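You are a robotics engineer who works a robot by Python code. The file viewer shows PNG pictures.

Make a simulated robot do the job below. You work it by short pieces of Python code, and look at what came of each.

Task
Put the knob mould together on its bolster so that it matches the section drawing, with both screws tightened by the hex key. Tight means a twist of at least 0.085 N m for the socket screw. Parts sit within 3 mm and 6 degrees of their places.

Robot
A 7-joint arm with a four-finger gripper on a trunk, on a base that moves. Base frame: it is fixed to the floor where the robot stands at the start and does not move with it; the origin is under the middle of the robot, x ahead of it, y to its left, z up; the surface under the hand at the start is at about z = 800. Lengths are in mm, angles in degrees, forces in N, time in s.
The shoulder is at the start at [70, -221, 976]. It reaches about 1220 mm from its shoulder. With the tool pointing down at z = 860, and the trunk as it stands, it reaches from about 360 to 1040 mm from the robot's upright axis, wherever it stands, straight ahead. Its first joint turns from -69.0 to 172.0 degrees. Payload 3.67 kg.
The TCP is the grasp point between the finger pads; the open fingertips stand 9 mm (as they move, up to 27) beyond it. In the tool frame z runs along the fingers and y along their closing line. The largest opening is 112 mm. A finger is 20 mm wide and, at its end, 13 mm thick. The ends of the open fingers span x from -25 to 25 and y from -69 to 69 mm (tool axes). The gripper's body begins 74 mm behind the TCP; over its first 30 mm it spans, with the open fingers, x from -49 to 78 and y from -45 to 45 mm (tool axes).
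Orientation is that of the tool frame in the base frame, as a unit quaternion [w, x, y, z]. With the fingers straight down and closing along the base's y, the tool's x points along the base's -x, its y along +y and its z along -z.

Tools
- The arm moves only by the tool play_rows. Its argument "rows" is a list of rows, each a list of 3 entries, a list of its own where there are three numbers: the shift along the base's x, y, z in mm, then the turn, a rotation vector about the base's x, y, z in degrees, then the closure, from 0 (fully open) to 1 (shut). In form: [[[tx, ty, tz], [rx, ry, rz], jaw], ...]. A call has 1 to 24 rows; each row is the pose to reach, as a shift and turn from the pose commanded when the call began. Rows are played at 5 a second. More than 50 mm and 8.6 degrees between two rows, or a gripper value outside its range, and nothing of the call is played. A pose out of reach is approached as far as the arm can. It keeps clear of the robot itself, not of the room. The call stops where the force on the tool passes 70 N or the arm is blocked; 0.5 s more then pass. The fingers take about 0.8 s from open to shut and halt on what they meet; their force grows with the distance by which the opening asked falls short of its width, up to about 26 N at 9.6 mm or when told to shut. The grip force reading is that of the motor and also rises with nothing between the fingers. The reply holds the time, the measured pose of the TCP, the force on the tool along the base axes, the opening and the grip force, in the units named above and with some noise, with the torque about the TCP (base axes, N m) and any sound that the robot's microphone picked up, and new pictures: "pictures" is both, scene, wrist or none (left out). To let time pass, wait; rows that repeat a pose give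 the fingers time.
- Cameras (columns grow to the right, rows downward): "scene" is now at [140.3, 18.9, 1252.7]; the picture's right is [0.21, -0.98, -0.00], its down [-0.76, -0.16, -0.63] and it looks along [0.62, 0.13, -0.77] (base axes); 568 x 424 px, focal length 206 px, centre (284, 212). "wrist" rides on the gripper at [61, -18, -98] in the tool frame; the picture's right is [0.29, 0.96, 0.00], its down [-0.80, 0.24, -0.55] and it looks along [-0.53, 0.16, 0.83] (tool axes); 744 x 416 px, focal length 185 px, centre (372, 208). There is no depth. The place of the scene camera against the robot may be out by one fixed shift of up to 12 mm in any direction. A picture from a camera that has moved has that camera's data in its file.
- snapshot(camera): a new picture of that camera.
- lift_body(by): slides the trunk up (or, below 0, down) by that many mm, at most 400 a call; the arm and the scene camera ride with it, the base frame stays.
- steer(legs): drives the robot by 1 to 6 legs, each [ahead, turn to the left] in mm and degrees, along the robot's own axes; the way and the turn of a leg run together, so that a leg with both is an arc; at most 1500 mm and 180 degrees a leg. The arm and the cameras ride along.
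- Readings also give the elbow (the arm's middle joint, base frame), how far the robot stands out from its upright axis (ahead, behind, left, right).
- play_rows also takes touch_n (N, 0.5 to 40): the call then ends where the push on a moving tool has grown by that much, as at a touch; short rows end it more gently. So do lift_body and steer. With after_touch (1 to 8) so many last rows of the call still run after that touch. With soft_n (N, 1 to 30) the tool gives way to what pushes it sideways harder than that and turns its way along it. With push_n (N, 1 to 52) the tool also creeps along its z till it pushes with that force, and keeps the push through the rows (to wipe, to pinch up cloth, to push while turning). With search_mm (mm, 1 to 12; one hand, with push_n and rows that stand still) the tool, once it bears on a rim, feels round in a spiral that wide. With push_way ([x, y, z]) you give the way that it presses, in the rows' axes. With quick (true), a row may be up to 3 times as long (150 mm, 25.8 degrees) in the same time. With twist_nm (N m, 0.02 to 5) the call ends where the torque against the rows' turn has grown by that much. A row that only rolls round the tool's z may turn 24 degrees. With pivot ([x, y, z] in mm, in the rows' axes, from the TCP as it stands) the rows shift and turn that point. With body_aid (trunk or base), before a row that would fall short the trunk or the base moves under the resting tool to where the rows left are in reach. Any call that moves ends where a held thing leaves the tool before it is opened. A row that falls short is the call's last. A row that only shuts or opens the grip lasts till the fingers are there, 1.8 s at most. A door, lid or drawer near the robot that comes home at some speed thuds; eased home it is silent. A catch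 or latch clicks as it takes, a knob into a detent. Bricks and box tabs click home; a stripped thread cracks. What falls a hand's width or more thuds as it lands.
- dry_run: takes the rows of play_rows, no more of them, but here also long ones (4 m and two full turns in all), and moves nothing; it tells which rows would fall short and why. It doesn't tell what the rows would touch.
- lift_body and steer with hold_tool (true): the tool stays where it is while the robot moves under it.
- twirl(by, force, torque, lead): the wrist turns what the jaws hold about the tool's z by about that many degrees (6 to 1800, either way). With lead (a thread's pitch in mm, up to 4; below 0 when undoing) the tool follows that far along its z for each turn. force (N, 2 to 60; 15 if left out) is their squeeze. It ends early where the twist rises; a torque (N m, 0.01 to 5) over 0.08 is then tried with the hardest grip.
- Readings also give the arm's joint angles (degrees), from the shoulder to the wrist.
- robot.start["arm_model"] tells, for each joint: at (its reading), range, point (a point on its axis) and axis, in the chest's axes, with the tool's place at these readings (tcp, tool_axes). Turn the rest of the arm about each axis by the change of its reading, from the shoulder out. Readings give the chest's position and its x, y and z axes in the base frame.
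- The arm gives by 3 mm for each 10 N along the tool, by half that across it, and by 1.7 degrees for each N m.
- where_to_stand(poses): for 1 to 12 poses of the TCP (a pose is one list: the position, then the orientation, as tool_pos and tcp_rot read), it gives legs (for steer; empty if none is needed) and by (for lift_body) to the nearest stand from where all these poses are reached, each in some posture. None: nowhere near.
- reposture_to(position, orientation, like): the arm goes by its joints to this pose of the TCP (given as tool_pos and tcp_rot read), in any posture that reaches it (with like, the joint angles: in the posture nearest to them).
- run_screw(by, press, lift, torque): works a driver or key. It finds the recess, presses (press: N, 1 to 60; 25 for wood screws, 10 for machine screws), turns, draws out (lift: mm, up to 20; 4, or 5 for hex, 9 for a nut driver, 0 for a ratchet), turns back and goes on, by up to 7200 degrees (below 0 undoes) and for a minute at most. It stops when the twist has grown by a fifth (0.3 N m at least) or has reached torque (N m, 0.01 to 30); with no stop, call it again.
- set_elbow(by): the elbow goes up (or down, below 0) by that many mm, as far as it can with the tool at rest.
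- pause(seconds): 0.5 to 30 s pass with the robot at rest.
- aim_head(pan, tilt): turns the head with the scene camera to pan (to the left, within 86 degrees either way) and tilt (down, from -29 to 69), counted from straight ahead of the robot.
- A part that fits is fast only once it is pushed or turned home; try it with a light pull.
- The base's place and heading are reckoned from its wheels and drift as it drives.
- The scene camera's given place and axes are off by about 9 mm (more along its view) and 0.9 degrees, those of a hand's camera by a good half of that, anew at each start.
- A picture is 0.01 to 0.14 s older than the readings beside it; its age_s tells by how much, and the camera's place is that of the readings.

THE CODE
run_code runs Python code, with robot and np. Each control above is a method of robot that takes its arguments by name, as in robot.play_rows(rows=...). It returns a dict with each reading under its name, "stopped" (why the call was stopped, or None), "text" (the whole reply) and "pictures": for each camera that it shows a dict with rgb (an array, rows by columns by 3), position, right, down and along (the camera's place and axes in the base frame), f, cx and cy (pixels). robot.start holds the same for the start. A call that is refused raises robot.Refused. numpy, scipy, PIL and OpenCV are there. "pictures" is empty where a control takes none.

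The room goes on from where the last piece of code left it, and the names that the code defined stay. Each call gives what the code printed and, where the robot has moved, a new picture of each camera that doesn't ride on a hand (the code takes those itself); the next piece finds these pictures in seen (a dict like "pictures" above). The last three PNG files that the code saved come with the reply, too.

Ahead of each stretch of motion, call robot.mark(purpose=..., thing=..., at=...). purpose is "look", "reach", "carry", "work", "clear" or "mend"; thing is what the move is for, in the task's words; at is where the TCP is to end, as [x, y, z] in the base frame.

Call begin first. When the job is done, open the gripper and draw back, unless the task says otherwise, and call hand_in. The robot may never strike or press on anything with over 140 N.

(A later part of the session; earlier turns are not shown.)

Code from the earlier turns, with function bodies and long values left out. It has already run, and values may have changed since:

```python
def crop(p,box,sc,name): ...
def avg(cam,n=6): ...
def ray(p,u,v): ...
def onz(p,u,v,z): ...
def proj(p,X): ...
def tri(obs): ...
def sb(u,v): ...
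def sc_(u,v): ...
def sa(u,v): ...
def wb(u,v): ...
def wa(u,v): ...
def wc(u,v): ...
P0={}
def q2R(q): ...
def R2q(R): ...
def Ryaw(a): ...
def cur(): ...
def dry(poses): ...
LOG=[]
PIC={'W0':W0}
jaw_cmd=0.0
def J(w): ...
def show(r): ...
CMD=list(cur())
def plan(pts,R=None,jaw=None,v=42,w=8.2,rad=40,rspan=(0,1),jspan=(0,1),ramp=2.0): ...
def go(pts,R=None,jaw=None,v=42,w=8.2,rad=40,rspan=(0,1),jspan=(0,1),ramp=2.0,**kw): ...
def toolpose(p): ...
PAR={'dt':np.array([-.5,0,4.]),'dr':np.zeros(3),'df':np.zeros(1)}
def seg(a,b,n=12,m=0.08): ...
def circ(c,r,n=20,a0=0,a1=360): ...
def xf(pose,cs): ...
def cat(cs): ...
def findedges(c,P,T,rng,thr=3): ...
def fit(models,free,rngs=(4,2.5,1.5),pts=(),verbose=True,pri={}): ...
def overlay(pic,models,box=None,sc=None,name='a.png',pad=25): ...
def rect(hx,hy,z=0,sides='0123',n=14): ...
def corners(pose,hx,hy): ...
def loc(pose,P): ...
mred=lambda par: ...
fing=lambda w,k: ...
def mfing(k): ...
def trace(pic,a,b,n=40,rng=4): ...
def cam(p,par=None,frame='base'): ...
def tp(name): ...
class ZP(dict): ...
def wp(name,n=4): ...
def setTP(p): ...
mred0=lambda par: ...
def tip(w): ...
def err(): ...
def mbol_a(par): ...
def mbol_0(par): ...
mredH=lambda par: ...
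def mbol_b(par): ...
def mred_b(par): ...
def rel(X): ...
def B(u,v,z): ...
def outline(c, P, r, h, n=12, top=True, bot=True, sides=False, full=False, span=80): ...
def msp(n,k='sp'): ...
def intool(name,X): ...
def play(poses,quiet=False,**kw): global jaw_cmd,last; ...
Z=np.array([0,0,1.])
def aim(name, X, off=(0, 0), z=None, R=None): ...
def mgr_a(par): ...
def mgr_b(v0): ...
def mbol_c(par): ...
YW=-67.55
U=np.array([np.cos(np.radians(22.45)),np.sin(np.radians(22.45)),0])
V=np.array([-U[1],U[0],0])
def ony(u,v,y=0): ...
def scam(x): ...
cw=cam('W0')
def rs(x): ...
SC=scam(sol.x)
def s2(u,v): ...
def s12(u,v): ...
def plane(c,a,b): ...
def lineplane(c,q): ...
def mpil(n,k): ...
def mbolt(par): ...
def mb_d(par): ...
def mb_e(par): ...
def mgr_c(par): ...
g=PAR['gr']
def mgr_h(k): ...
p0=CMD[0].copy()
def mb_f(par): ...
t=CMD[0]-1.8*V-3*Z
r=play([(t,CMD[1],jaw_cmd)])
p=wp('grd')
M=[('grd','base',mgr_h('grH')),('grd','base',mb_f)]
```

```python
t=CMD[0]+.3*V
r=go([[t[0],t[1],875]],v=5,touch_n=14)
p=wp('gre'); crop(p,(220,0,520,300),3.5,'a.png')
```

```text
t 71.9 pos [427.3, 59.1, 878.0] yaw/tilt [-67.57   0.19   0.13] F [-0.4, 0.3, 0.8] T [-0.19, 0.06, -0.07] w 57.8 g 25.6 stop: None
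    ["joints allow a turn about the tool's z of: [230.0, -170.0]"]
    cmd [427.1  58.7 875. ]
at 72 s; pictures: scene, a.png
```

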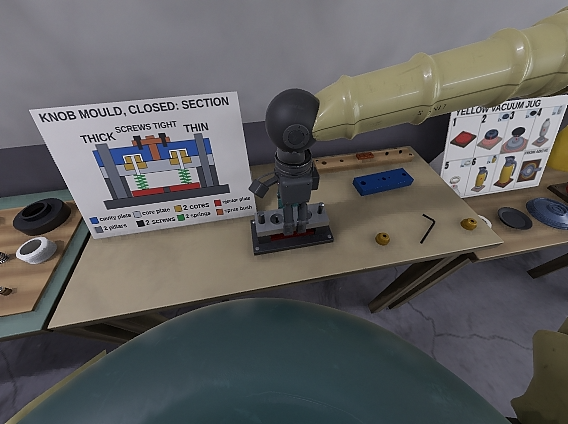

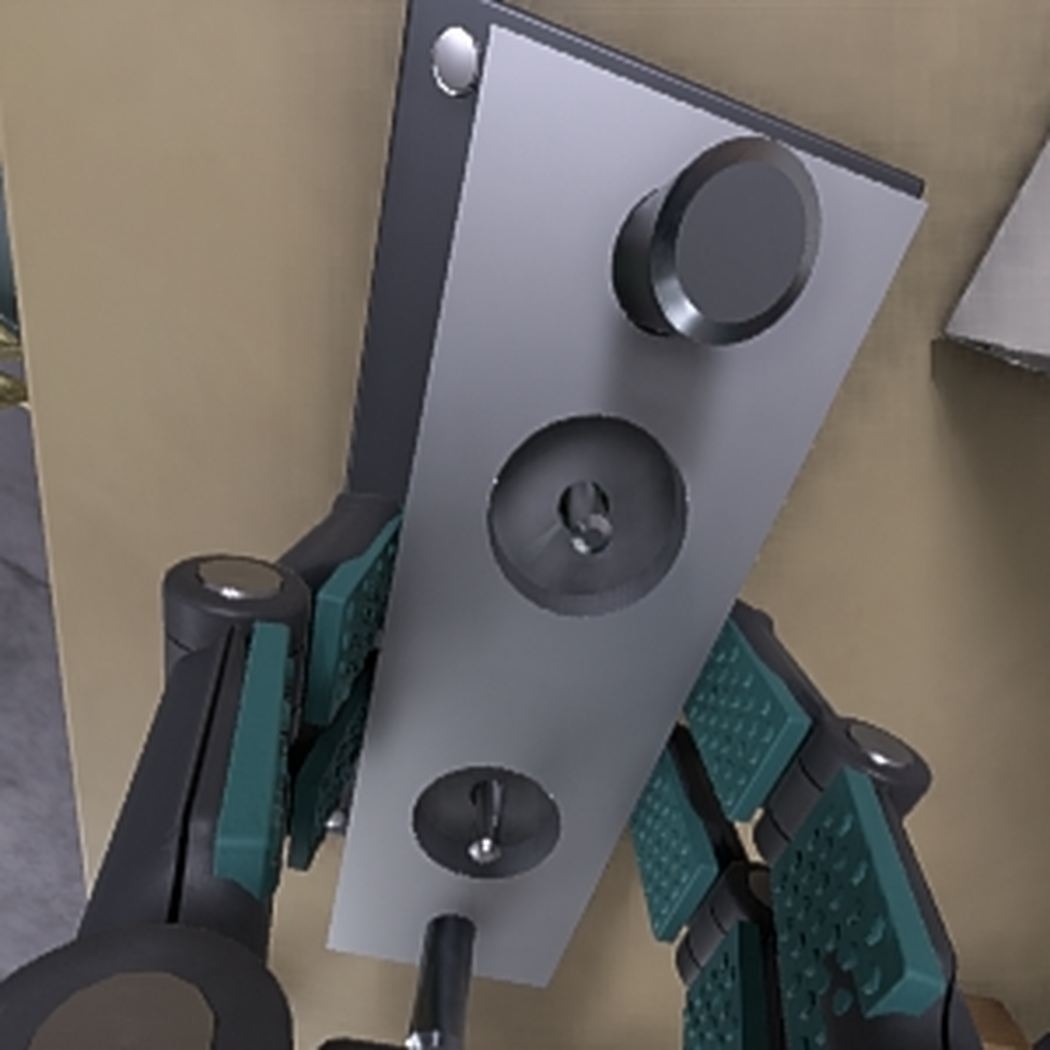

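```python
PAR['grH'][:3]=[426.9,60.3,866.3]
def mb_g(par):
    a,b,h,rl,rr,s=par['bolS']; ba,bb,br,bz=par['bolt']
    return xf(par['bol'],[seg((-a,b-5,-h),(-a,20,-h),16),seg((-25,b,-h),(a,b,-h),14),circ((-ba,bb,bz),br,10),circ((0,70,par['ptop'][0]-2-par['bol'][2]),8,16,-120,60)])
fit([('gre','base',lambda par:mgr_h('grH')(par)[:4]+xf(par['grH'],[circ((0,34,0),par['grS'][4]),circ((0,-34,0),par['grS'][4])])),('gre','base',mb_g)],{'grH':[3,3,3,2,.1,.1],'e_gre':[.8,.8,.6,.13,.13,.13],'ptop':[2,.1],'grS':[.01,.01,.01,.01,1,.01,.01]},rngs=(3,2,1.2))
p0=CMD[0].copy()
robot.mark(purpose='clear',thing='core plate',at=[p0[0],p0[1],935])
r=play([(p0+1.5*Z,CMD[1],J(70))],quiet=True)
t=np.r_[P0['core1'][:2],852]
robot.mark(purpose='reach',thing='core',at=[t[0],t[1],836])
r=go([[p0[0],p0[1],945],t+85*Z,t],None,J(36),rad=[22,50],jspan=(.45,.9))
p=wp('c1a'); crop(p,(0,0,744,416),2.2,'b.png')
PAR['co']=np.r_[t[:2],798];PAR['coS']=np.array([16,10,11,20,3.5])
def mco(n,k='co',fr='base'):
    def f(par):
        R_,h,r_,H,rh=par['coS']; P=par[k]
        return outline(cam(n),P,R_,h,top=False,n=16)+[circ(P+[0,0,H],rh,14)]+outline(cam(n),P,r_,H,bot=False,span=35,n=6)
    return (n,fr,f)
M=[mco('c1a')]; fit(M,{'co':[5,5,.3],'coS':[.5,1,.5,1,1]},rngs=(5,3,2,1.2)); overlay('c1a',M); print(intool('c1a',PAR['co']))
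```

```text
grH [426.67  59.92 865.53  22.33  -0.2    0.34] +- [0.12 0.08 0.43 0.07 0.08 0.1 ]
e_gre [-0.66  0.43 -0.79 -0.17 -0.   -0.13] +- [0.12 0.07 0.41 0.05 0.08 0.06]
ptop [897.75   6.7 ] +- [0.5 0.1]
grS [29.05 85.08  8.23  6.31 16.21  4.36 10.45] +- [0.01 0.01 0.01 0.01 0.04 0.01 0.01]
rms [('gre', 72, 0.15), ('gre', 55, 0.33)]
t 75.2 pos [447.7, -170.1, 852.4] yaw/tilt [-67.82   0.13  -0.19] F [0.8, 0.3, 0.6] T [-0.03, 0.02, -0.01] w 36.4 g 0.1 stop: None
    ["joints allow a turn about the tool's z of: [200.0, -140.0]"]
    cmd [ 449.2 -170.   852. ]
co [ 448.38 -170.79  797.99] +- [0.17 0.22 0.3 ]
coS [15.71 10.   10.57 20.56  4.18] +- [0.19 1.   0.15 0.49 0.07]
rms [('c1a', 36, 0.21)]
[-0.61271235  0.28472337 53.57873568]
at 75 s; pictures: scene, b.png, a.png
```

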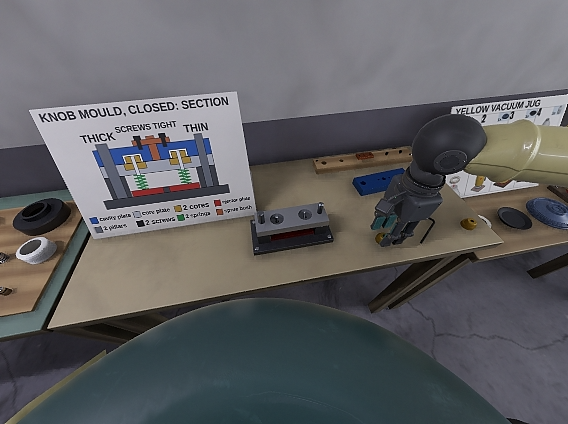

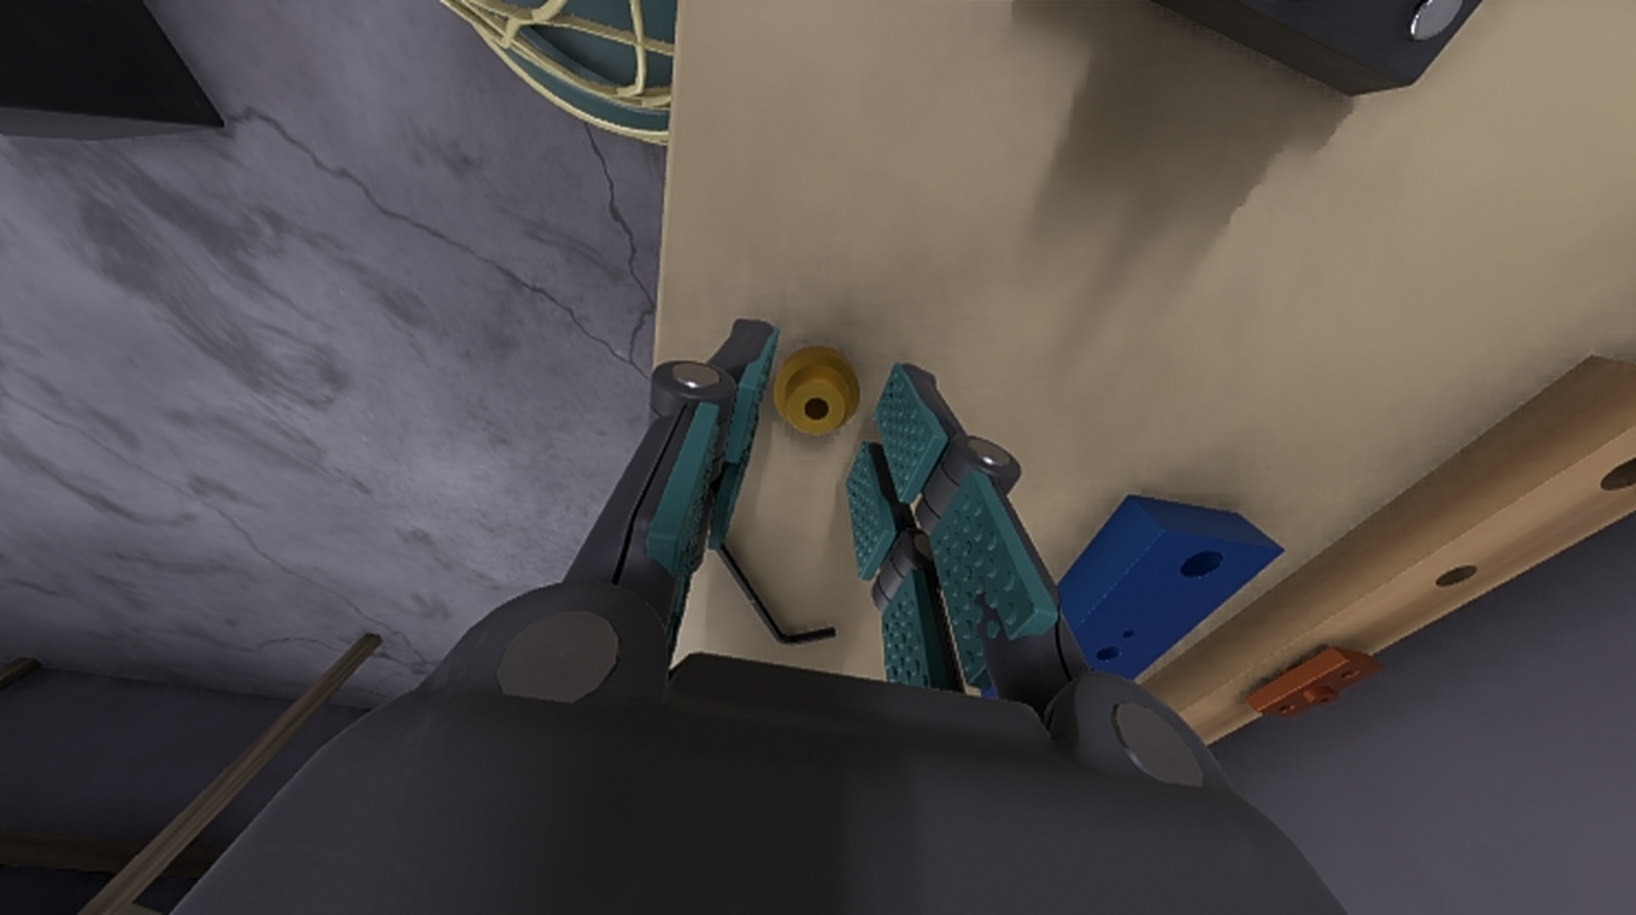

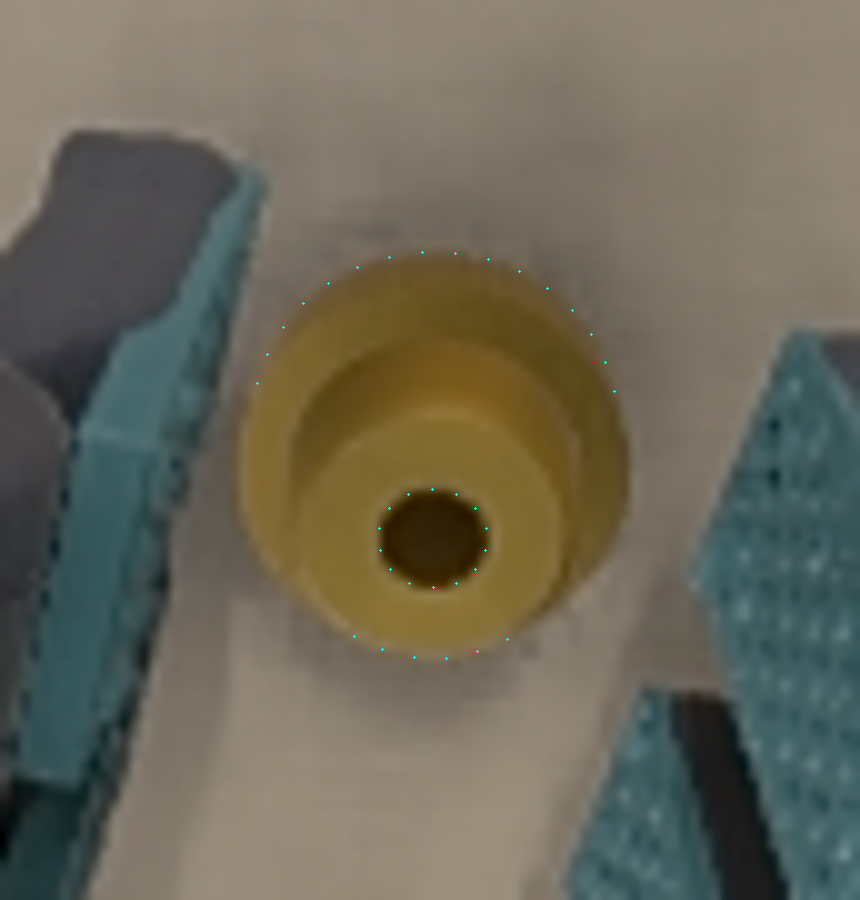

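```python
t=np.r_[PAR['co'][:2]+[.4,0],836.3]
r=play(plan([t],None,J(29),v=12,ramp=1.5)+[(t,CMD[1],J(9))])
assert 17<r['grip_width']<23
p=wp('c1b')
t=B(0,33.5,919); p0=CMD[0].copy()
robot.mark(purpose='carry',thing='core',at=[t[0],t[1],894])
r=go([[p0[0],p0[1],950],t+31*Z,t],Ryaw(YW),rad=[70,25],ramp=2.5)
p=wp('c1c'); crop(p,(280,40,480,260),5,'a.png')
```

```text
t 76.6 pos [450.3, -169.0, 837.5] yaw/tilt [-67.83  -0.13  -0.22] F [-0.6, -0.5, -0.2] T [0.02, -0.02, 0.03] w 20.8 g 25.6 stop: None
    ["joints allow a turn about the tool's z of: [200.0, -140.0]"]
    cmd [ 448.8 -170.8  836.3]
t 79.6 pos [414.3, 92.6, 919.6] yaw/tilt [-67.83  -0.13  -0.22] F [-0.9, 0.5, 0.1] T [0.0, 0.04, -0.01] w 20.8 g 25.6 stop: None
    ["joints allow a turn about the tool's z of: [220.0, -170.0]"]
    cmd [414.1  91.2 919. ]
at 80 s; pictures: scene, a.png
```

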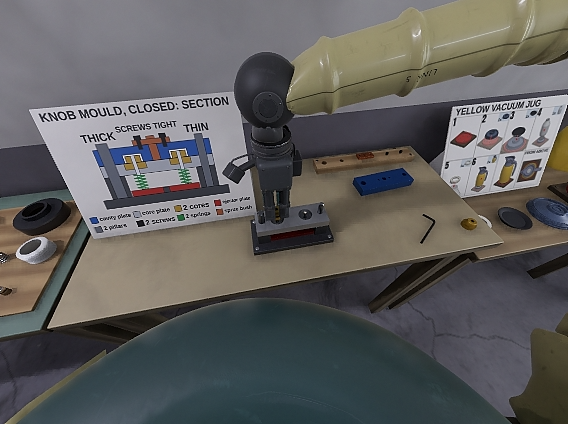

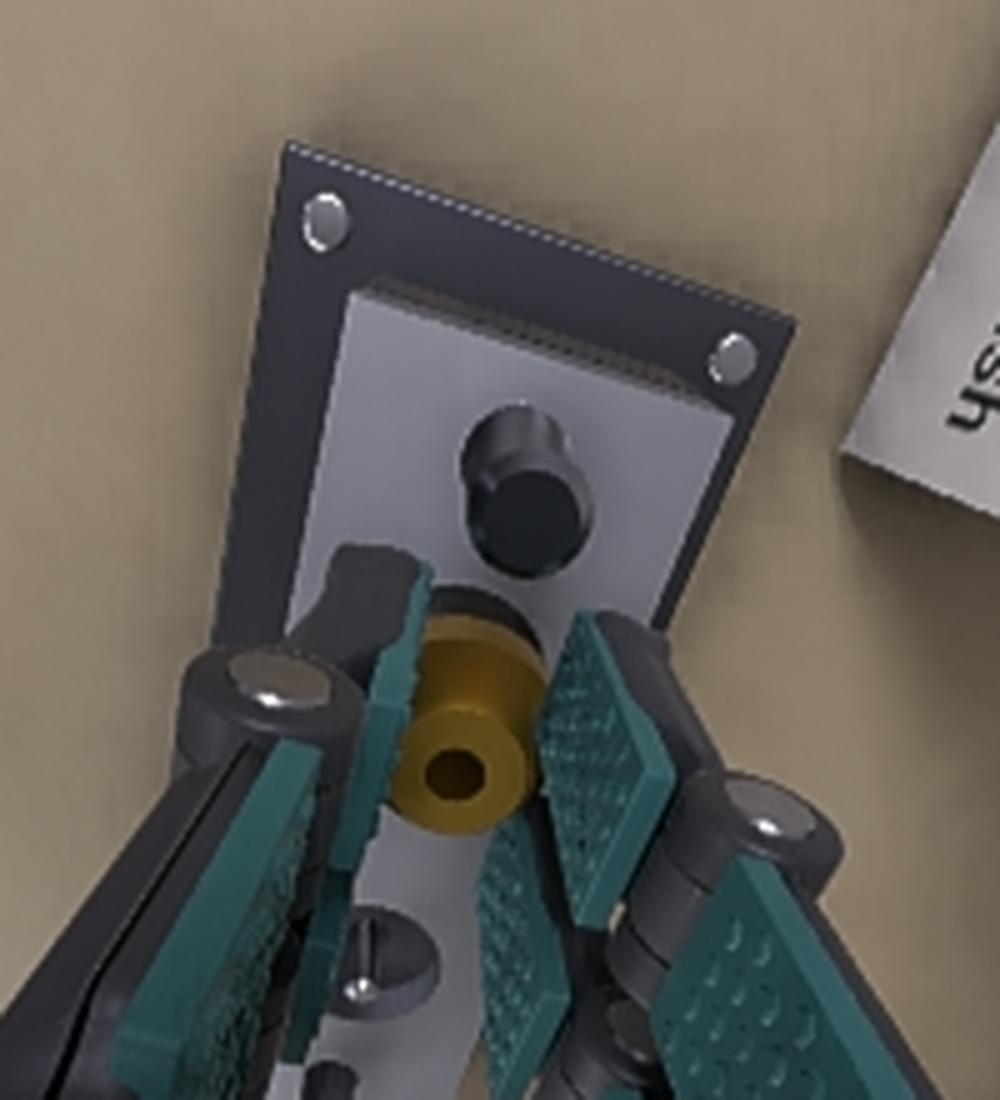

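```python
PAR['grP']=np.array([426.8,60.1,866.,22.4])
def mgp_l(par):
    a,b,rl,rr,rp,rh,d=par['grS']
    return xf(par['grP'],[seg((-a,b,0),(-a,38,0),12),seg((a,b,0),(a,45,0),12),circ((0,34,0),rp,12,40,115),circ((0,-34,0),rp,12,-90,80)])
def mb_h(par):
    a,b,h,rl,rr,s=par['bolS']
    return xf(par['bol'],[seg((-a,b,-h),(-a,20,-h),14),seg((a,b,-h),(a,40,-h),10)])+mbolt(par)
def mcoH(par):
    P=par['coH']; return [circ(P,par['coS'][4],16),circ(P,11,10,125,215),circ(P+[0,0,20],par['coS'][0],10,-30,40)]
PAR['coH']=np.array([-1,0,18.5])
M=[('c1c','base',mgp_l),('c1c','base',mb_h),('c1c','tool',mcoH),('c1b','tool',mcoH)]
fit(M,{'coH':[3,.3,.7],'grP':[.2,.2,.3,.1],'e_c1c':[.8,.8,.6,.13,.13,.13],'coS':[.3,.1,.1,.1,.2]},rngs=(3,2,1.2)); overlay('c1c',M)
print(intool('c1c',loc(PAR['grP'],[(0,34,0)])[0]),PIC['c1c']['TP'][0]+PAR['e_c1c'][:3]-CMD[0])
```

```text
coH [-1.43  0.3  20.56] +- [0.29 0.09 0.51]
grP [426.97  59.91 866.39  22.37] +- [0.13 0.12 0.21 0.07]
e_c1c [-0.09  0.47  0.36  0.04  0.02  0.04] +- [0.21 0.17 0.19 0.09 0.1  0.06]
coS [16.16 10.   10.57 20.56  4.25] +- [0.13 0.1  0.1  0.1  0.05]
rms [('c1c', 48, 0.15), ('c1c', 48, 0.27), ('c1c', 36, 0.38), ('c1b', 36, 0.35)]
[-1.18869377 -0.54498638 53.49457849] [-0.08184155  1.56536221  0.88132617]
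at 80 s; pictures: a.png
```

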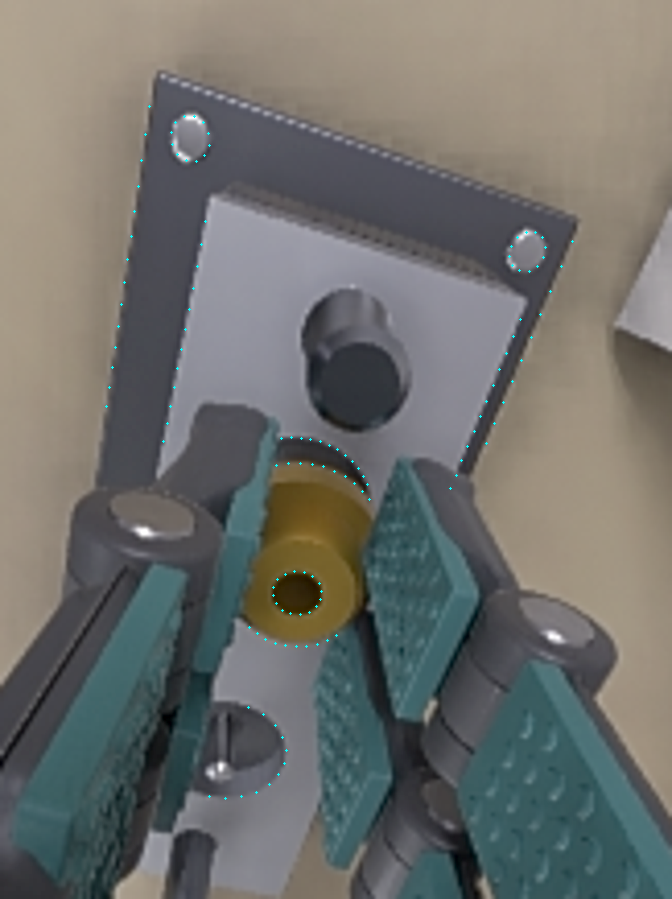

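```python
t=CMD[0]+.7*V-.6*U
r=go([[t[0],t[1],907.8]],v=5,ramp=1,touch_n=4)
p=wp('c1d')
M=[('c1d','base',mgp_l),('c1d','base',mb_h)]
M[0]=('c1d','base',lambda par:[mgp_l(par)[i] for i in(0,1,3)])
fit(M,{'e_c1d':[.8,.8,.6,.13,.13,.13]},rngs=(2,1.2)); overlay('c1d',M)
print(intool('c1d',loc(PAR['grP'],[(0,34,0)])[0]),PIC['c1d']['TP'][0]+PAR['e_c1d'][:3]-CMD[0])
```

```text
t 81.1 pos [412.3, 94.1, 908.8] yaw/tilt [-67.83  -0.13  -0.22] F [-1.2, -0.1, -1.2] T [0.02, 0.01, -0.01] w 20.8 g 25.7 stop: None
    ["joints allow a turn about the tool's z of: [220.0, -170.0]"]
    cmd [413.3  91.6 907.8]
e_c1d [ 0.67 -0.56  0.34  0.02  0.01 -0.02] +- [0.11 0.18 0.12 0.1  0.07 0.06]
rms [('c1d', 36, 0.22), ('c1d', 48, 0.23)]
[-1.5642403   0.31997457 42.14256563] [-0.18583641  1.14142699  0.72823136]
at 81 s; pictures: scene, a.png
```

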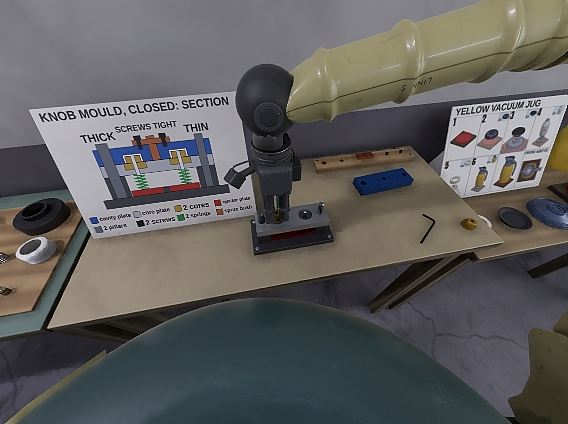

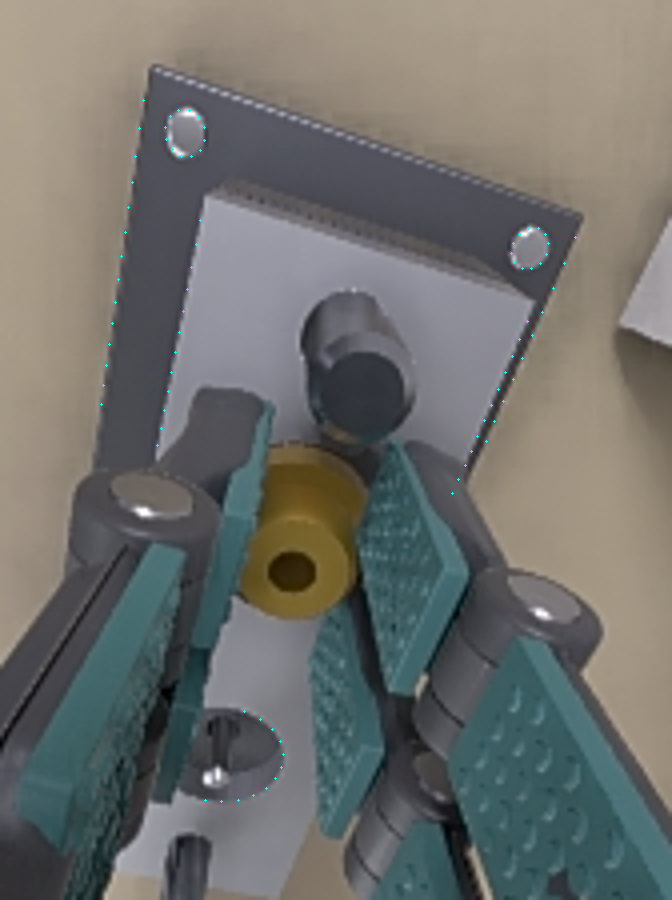

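```python
t=CMD[0].copy()
r=go([[t[0],t[1],893.5]],v=3.5,ramp=1,touch_n=6)
p=wp('c1e'); crop(p,(280,40,480,260),4,'a.png')
print(tri([(SC,*sb(1213,455)[1:]),(cw,-1,54.3)]),onz(SC,*sb(1213,455)[1:],818.5),onz(SC,*sb(773,528)[1:],818.5))
```

```text
t 82.3 pos [412.6, 91.2, 905.2] yaw/tilt [-67.83  -0.13  -0.22] F [0.4, -0.4, -1.5] T [0.03, 0.01, 0.0] w 20.8 g 25.6 stop: stopped in row 4: the force on the tool changed by as much as was asked; the commanded pose now lies on the row's line, as far along as the tool got
    ["joints allow a turn about the tool's z of: [220.0, -170.0]", "stopped in row 4: the force on the tool changed by as much as was asked; the commanded pose now lies on the row's line, as far along as the tool got"]
    cmd [413.3  91.6 905.2]
(array([ 542.47381064, -396.86108623,  817.55680254]), [array([ 0.3, -0.3]), array([ 0.7, -0.1])]) [ 540.67053956 -395.05716515  818.5       ] [ 450.11455683 -170.46865061  818.5       ]
at 82 s; pictures: scene, a.png
```

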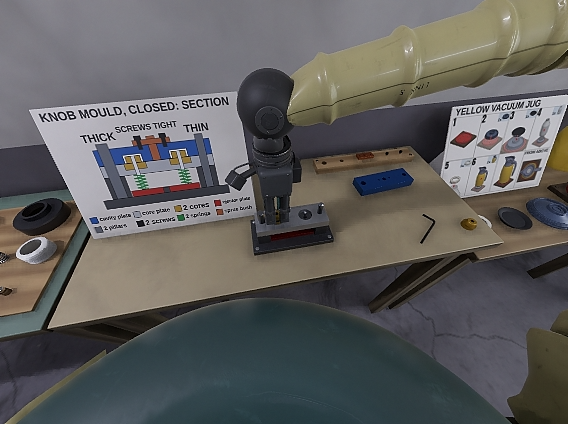

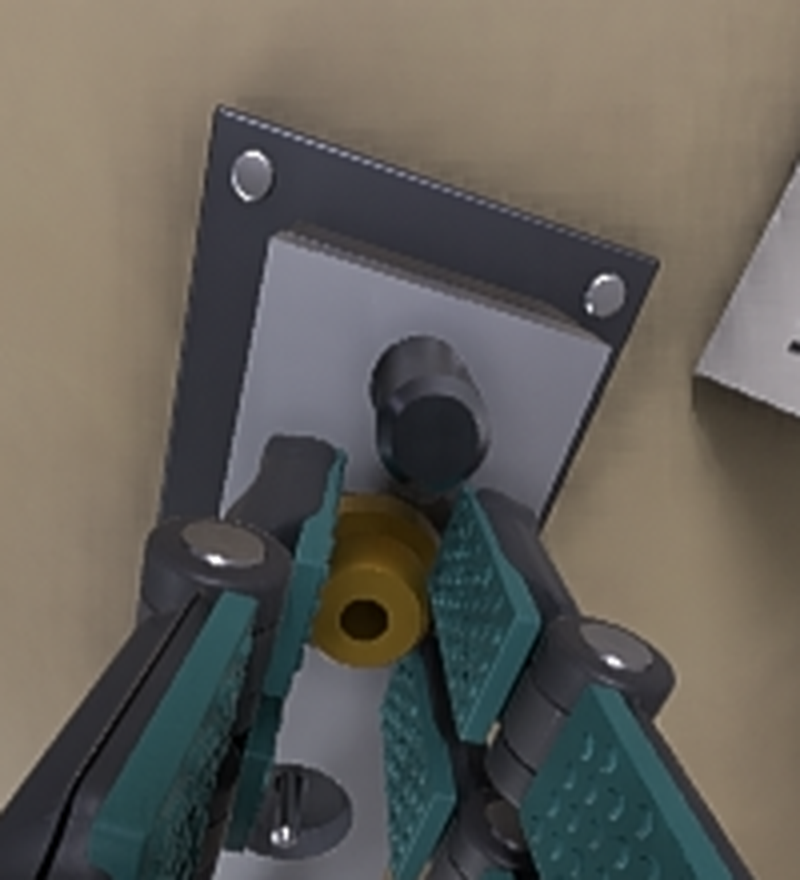

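```python
def chk1(n):
    M=[(n,'base',lambda par:[mgp_l(par)[i] for i in(0,1,3)]),(n,'base',mb_h)]
    fit(M,{'e_'+n:[.8,.8,.6,.13,.13,.13]},rngs=(2,1.2),verbose=False)
    fit([(n,'tool',mcoH)],{'coH':[3,.3,.7]},rngs=(2,1.2))
    o=intool(n,loc(PAR['grP'],[(0,34,0)])[0]); print('pocket',o,'track',PIC[n]['TP'][0]+PAR['e_'+n][:3]-CMD[0]); return o
o=chk1('c1e')
im=np.hstack([PIC[k]['rgb'][150:215,345:405] for k in('c1c','c1d','c1e')]); crop(im,(0,0,180,65),9,'a.png')
```

```text
coH [-1.73  0.52 21.3 ] +- [0.18 0.1  0.37]
rms [('c1e', 36, 0.39)]
pocket [-0.94454846 -0.51038818 37.76386832] track [ 0.8357529   0.9214496  -1.05025701]
at 82 s; pictures: a.png
```

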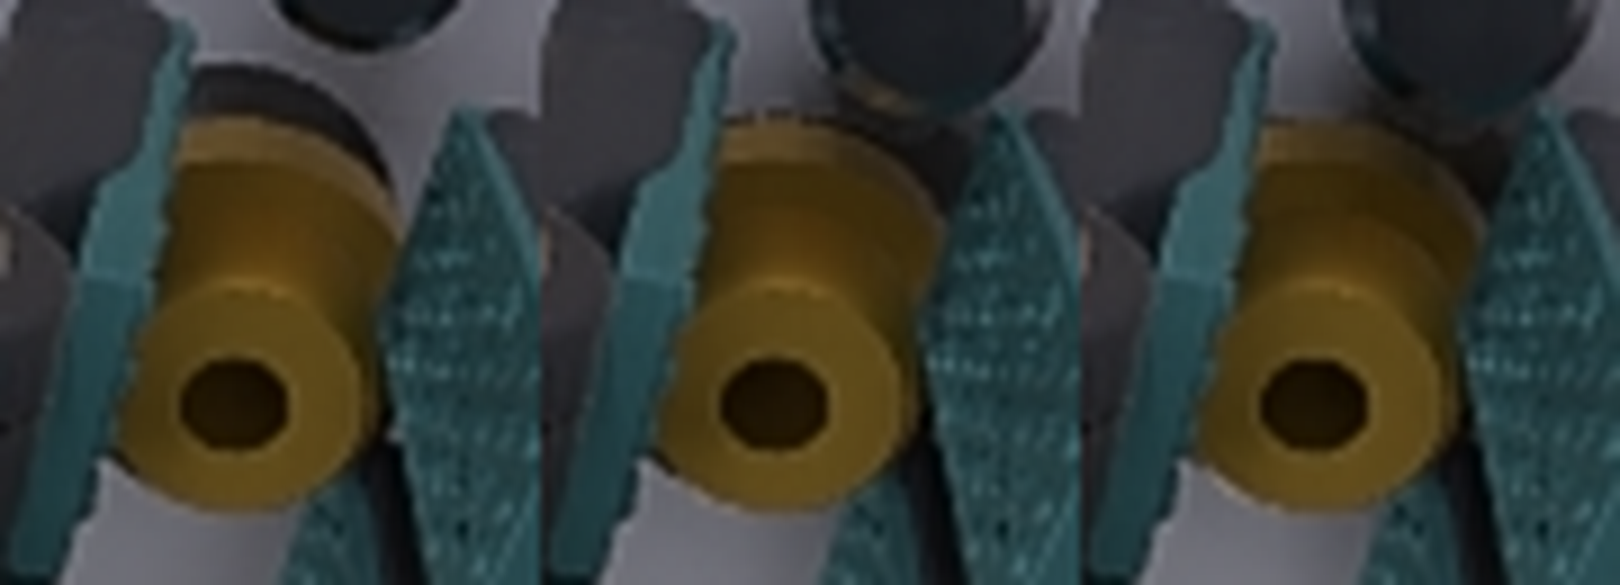

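```python
t=CMD[0]-.3*U+.2*V
r=go([[t[0],t[1],893.5]],v=3.5,ramp=1,touch_n=8)
p=wp('c1f'); crop(p,(280,40,480,260),4,'a.png'); o=chk1('c1f')
```

```text
t 83.6 pos [413.4, 92.6, 895.8] yaw/tilt [-67.83  -0.03  -0.16] F [0.9, 0.2, 6.1] T [0.01, 0.02, -0.03] w 20.8 g 25.4 stop: None
    ["joints allow a turn about the tool's z of: [220.0, -170.0]"]
    cmd [412.9  91.7 893.5]
coH [-2.55  0.58 22.37] +- [0.24 0.11 0.44]
rms [('c1f', 32, 0.54)]
pocket [-1.36289269 -0.05402556 28.99216863] track [0.61165481 0.91575475 1.88223824]
at 84 s; pictures: scene, a.png
```

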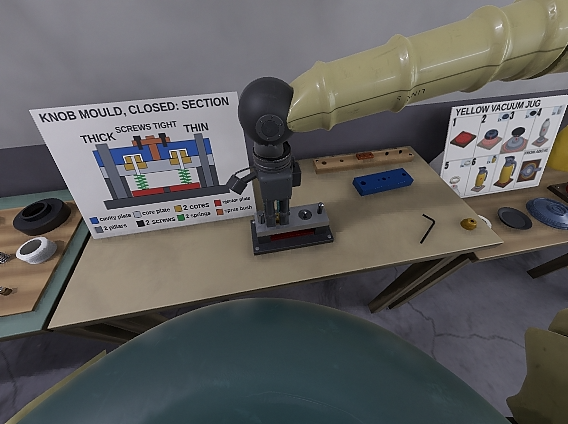

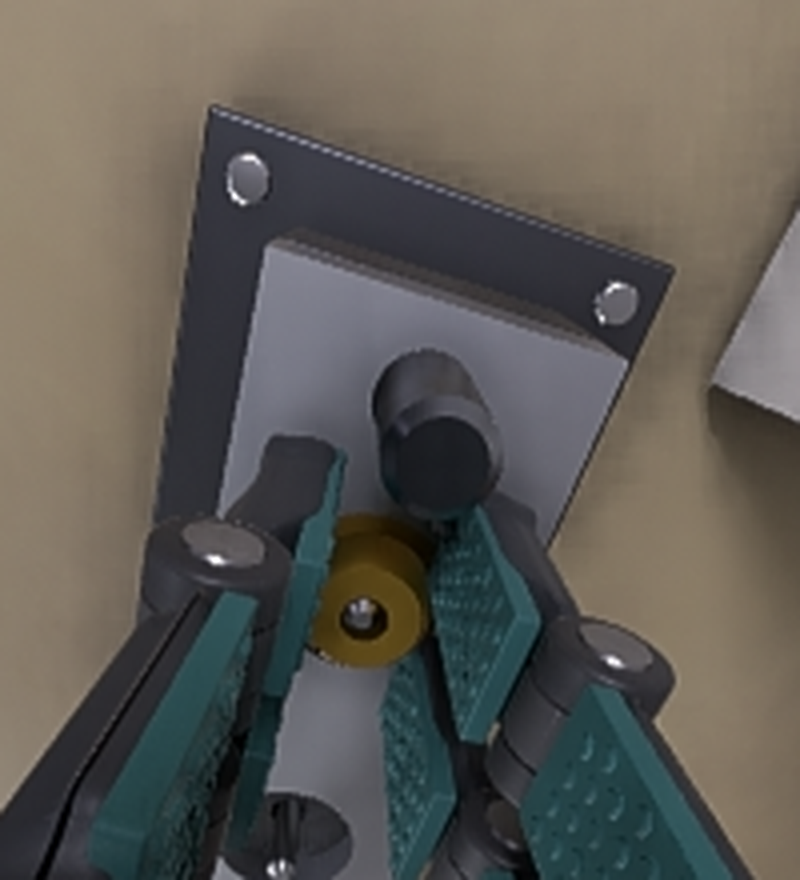

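```python
print([ (r['tool_pos'],r['elbow'],r['joint angles']) for r in LOG[-7:-4]])
p0=CMD[0].copy()
robot.mark(purpose='clear',thing='core',at=[p0[0],p0[1],935])
r=play([(p0+2*Z,CMD[1],J(32))],quiet=True)
t=np.array([539.5,-395.5,852])
robot.mark(purpose='reach',thing='core',at=[t[0],t[1],836])
r=go([[p0[0],p0[1],950],t+75*Z,t],None,J(36),rad=[22,50],jspan=(.45,.9),ramp=2.5)
print(r['elbow'],r['joint angles'])
p=wp('c2a'); crop(p,(0,0,744,416),2.2,'b.png')
PAR['co']=np.r_[t[:2],798];PAR['coS']=np.array([15.8,10,10.7,20.3,4.2])
M=[mco('c2a')]; fit(M,{'co':[5,5,.3],'coS':[.5,1,.5,1,1]},rngs=(5,3,2,1.2)); overlay('c2a',M); print(intool('c2a',PAR['co']))
```

```text
[([428.0, 59.4, 875.7], [503.7, -404.5, 1194.6], [117.4, 24.7, 82.2, 132.5, 111.5, 76.5, -8.9]), ([447.7, -170.1, 852.4], [359.9, -641.1, 1099.9], [113.9, 57.4, 79.6, 142.2, 105.7, 86.3, -29.1]), ([450.3, -169.0, 837.5], [358.5, -641.2, 1091.3], [112.9, 57.4, 78.4, 142.7, 103.7, 85.3, -28.8])]
t 88.2 pos [540.2, -394.6, 849.7] yaw/tilt [-67.82  -0.06   0.1 ] F [-0.3, -0.6, 0.3] T [-0.03, 0.0, 0.05] w 35.0 g 0.0 stop: None
    ["joints allow a turn about the tool's z of: [230.0, -100.0]"]
    cmd [ 539.5 -395.5  852. ]
[195.1, -726.7, 1022.8] [113.4, 79.2, 76.9, 127.4, 99.5, 95.3, -64.1]
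co [ 540.18 -393.86  797.98] +- [0.17 0.22 0.3 ]
coS [15.62 10.   10.05 20.68  4.16] +- [0.2  1.   0.15 0.51 0.07]
rms [('c2a', 35, 0.26)]
[ 0.65541011 -0.38620756 51.54047592]
at 88 s; pictures: scene, b.png, a.png
```

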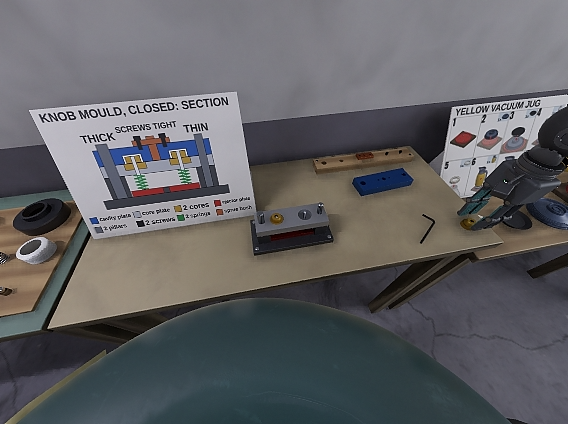

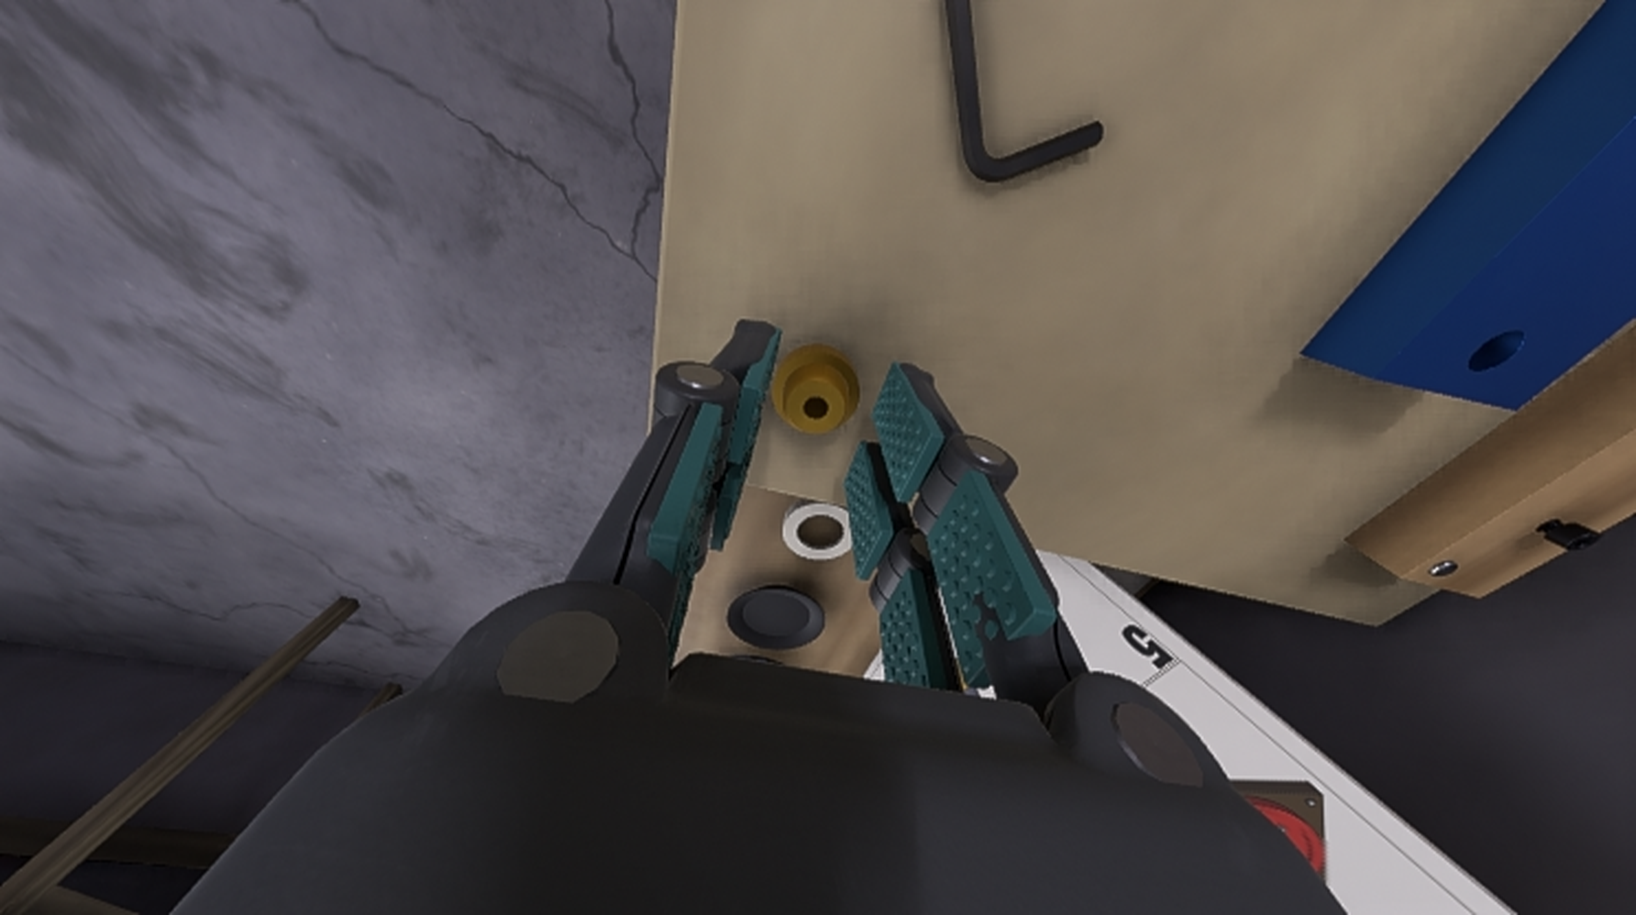

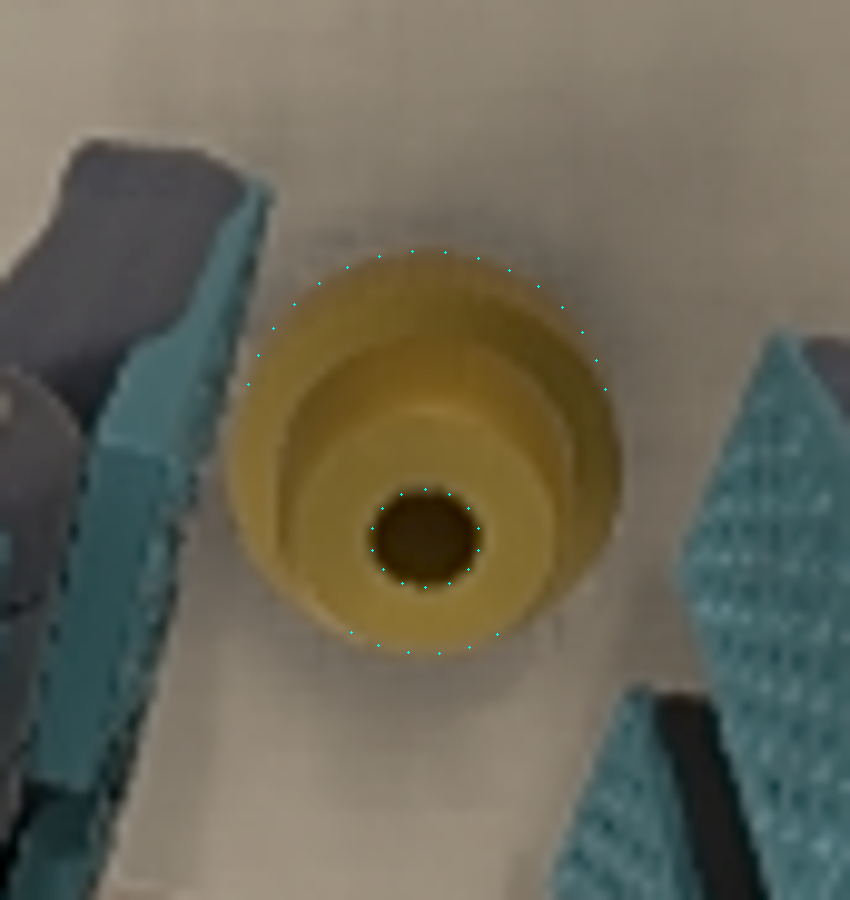

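```python
t=np.array([539.5,-395,836.6])
r=play(plan([t],None,J(29),v=12,ramp=1.5)+[(t,CMD[1],J(9))])
assert 17<r['grip_width']<23
p=wp('c2b')
t=B(-.3,-34.6,918); p0=CMD[0].copy()
robot.mark(purpose='carry',thing='core',at=[t[0],t[1],894])
r=go([[p0[0],p0[1],935],t+34*Z,t],Ryaw(YW),rad=[70,22],ramp=2.5)
p=wp('c2c'); crop(p,(260,0,500,260),4,'a.png')
```

```text
t 89.5 pos [539.3, -393.3, 836.9] yaw/tilt [-67.82  -0.06   0.1 ] F [1.5, -0.5, 5.7] T [-0.03, 0.0, 0.02] w 20.7 g 26.0 stop: None
    ["joints allow a turn about the tool's z of: [230.0, -100.0]"]
    cmd [ 539.5 -395.   836.6]
t 93.1 pos [440.5, 29.3, 915.2] yaw/tilt [-67.82  -0.06   0.1 ] F [0.5, 0.5, -0.1] T [0.01, -0.02, 0.0] w 20.7 g 25.8 stop: None
    ["joints allow a turn about the tool's z of: [230.0, -170.0]"]
    cmd [439.8  28.2 918. ]
at 93 s; pictures: scene, a.png
```

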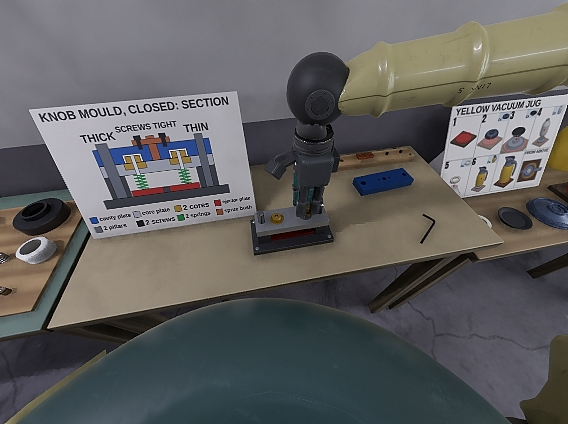

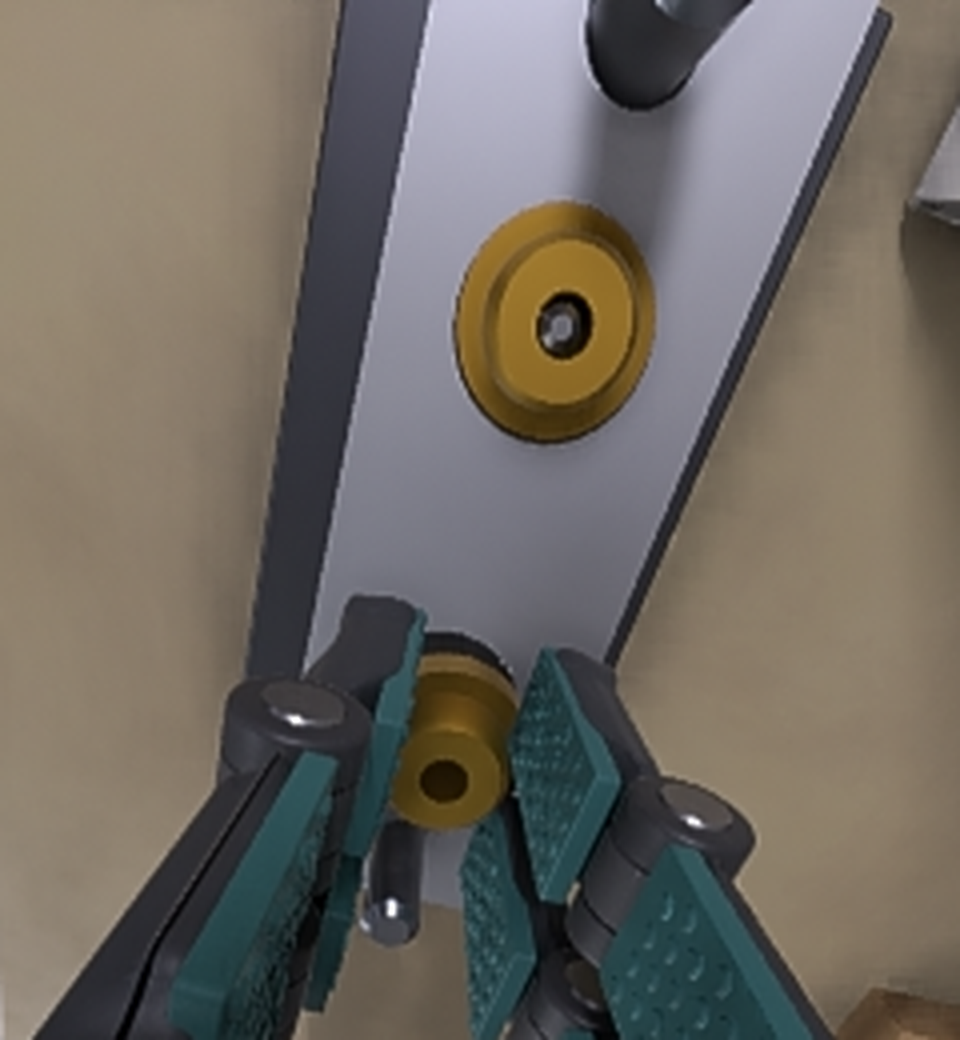

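```python
def mgp_r(par):
    a,b,rl,rr,rp,rh,d=par['grS']
    return xf(par['grP'],[seg((-a,60,0),(-a,-25,0),16),seg((a,70,0),(a,-20,0),16),circ((0,34,0),rp,24),circ((0,70,0),rl,8,200,320)])
def chk2(n):
    M=[(n,'base',mgp_r)]
    fit(M,{'e_'+n:[.8,.8,.8,.13,.13,.13]},rngs=(2.5,1.2),verbose=False)
    fit([(n,'tool',mcoH)],{'coH':[3,.3,.4]},rngs=(2,1.2))
    o=intool(n,loc(PAR['grP'],[(0,-34,0)])[0]); print('pocket',o,'track',PIC[n]['TP'][0]+PAR['e_'+n][:3]-CMD[0]); return o
PAR['coH']=np.array([-1,0.3,18.5]);o=chk2('c2c')
d=o-PAR['coH']; print(d); assert np.abs(d[:2]).max()<2
t=CMD[0]+.7*d[0]*V+.7*d[1]*U
r=go([[t[0],t[1],893.5]],v=3.5,ramp=1,touch_n=9)
p=wp('c2d'); crop(p,(260,0,500,260),4,'a.png');o=chk2('c2d')
```

```text
coH [-0.42  0.06 18.37] +- [0.15 0.08 0.29]
rms [('c2c', 35, 0.38)]
pocket [-0.66857208 -1.01391365 49.28520198] track [ 0.81763118  1.25695464 -2.32484544]
[-0.25179191 -1.06926207 30.91591255]
t 95.2 pos [439.6, 27.7, 895.0] yaw/tilt [-67.83  -0.1   -0.06] F [-1.0, -0.4, 6.0] T [-0.08, -0.03, 0.01] w 20.7 g 25.7 stop: None
    ["joints allow a turn about the tool's z of: [230.0, -170.0]"]
    cmd [439.2  27.7 893.5]
coH [-0.58  0.1  18.93] +- [0.23 0.11 0.37]
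rms [('c2d', 24, 0.59)]
pocket [-0.26067026 -0.1048962  28.68913915] track [0.6977552  1.02170362 1.57906115]
at 95 s; pictures: scene, a.png
```

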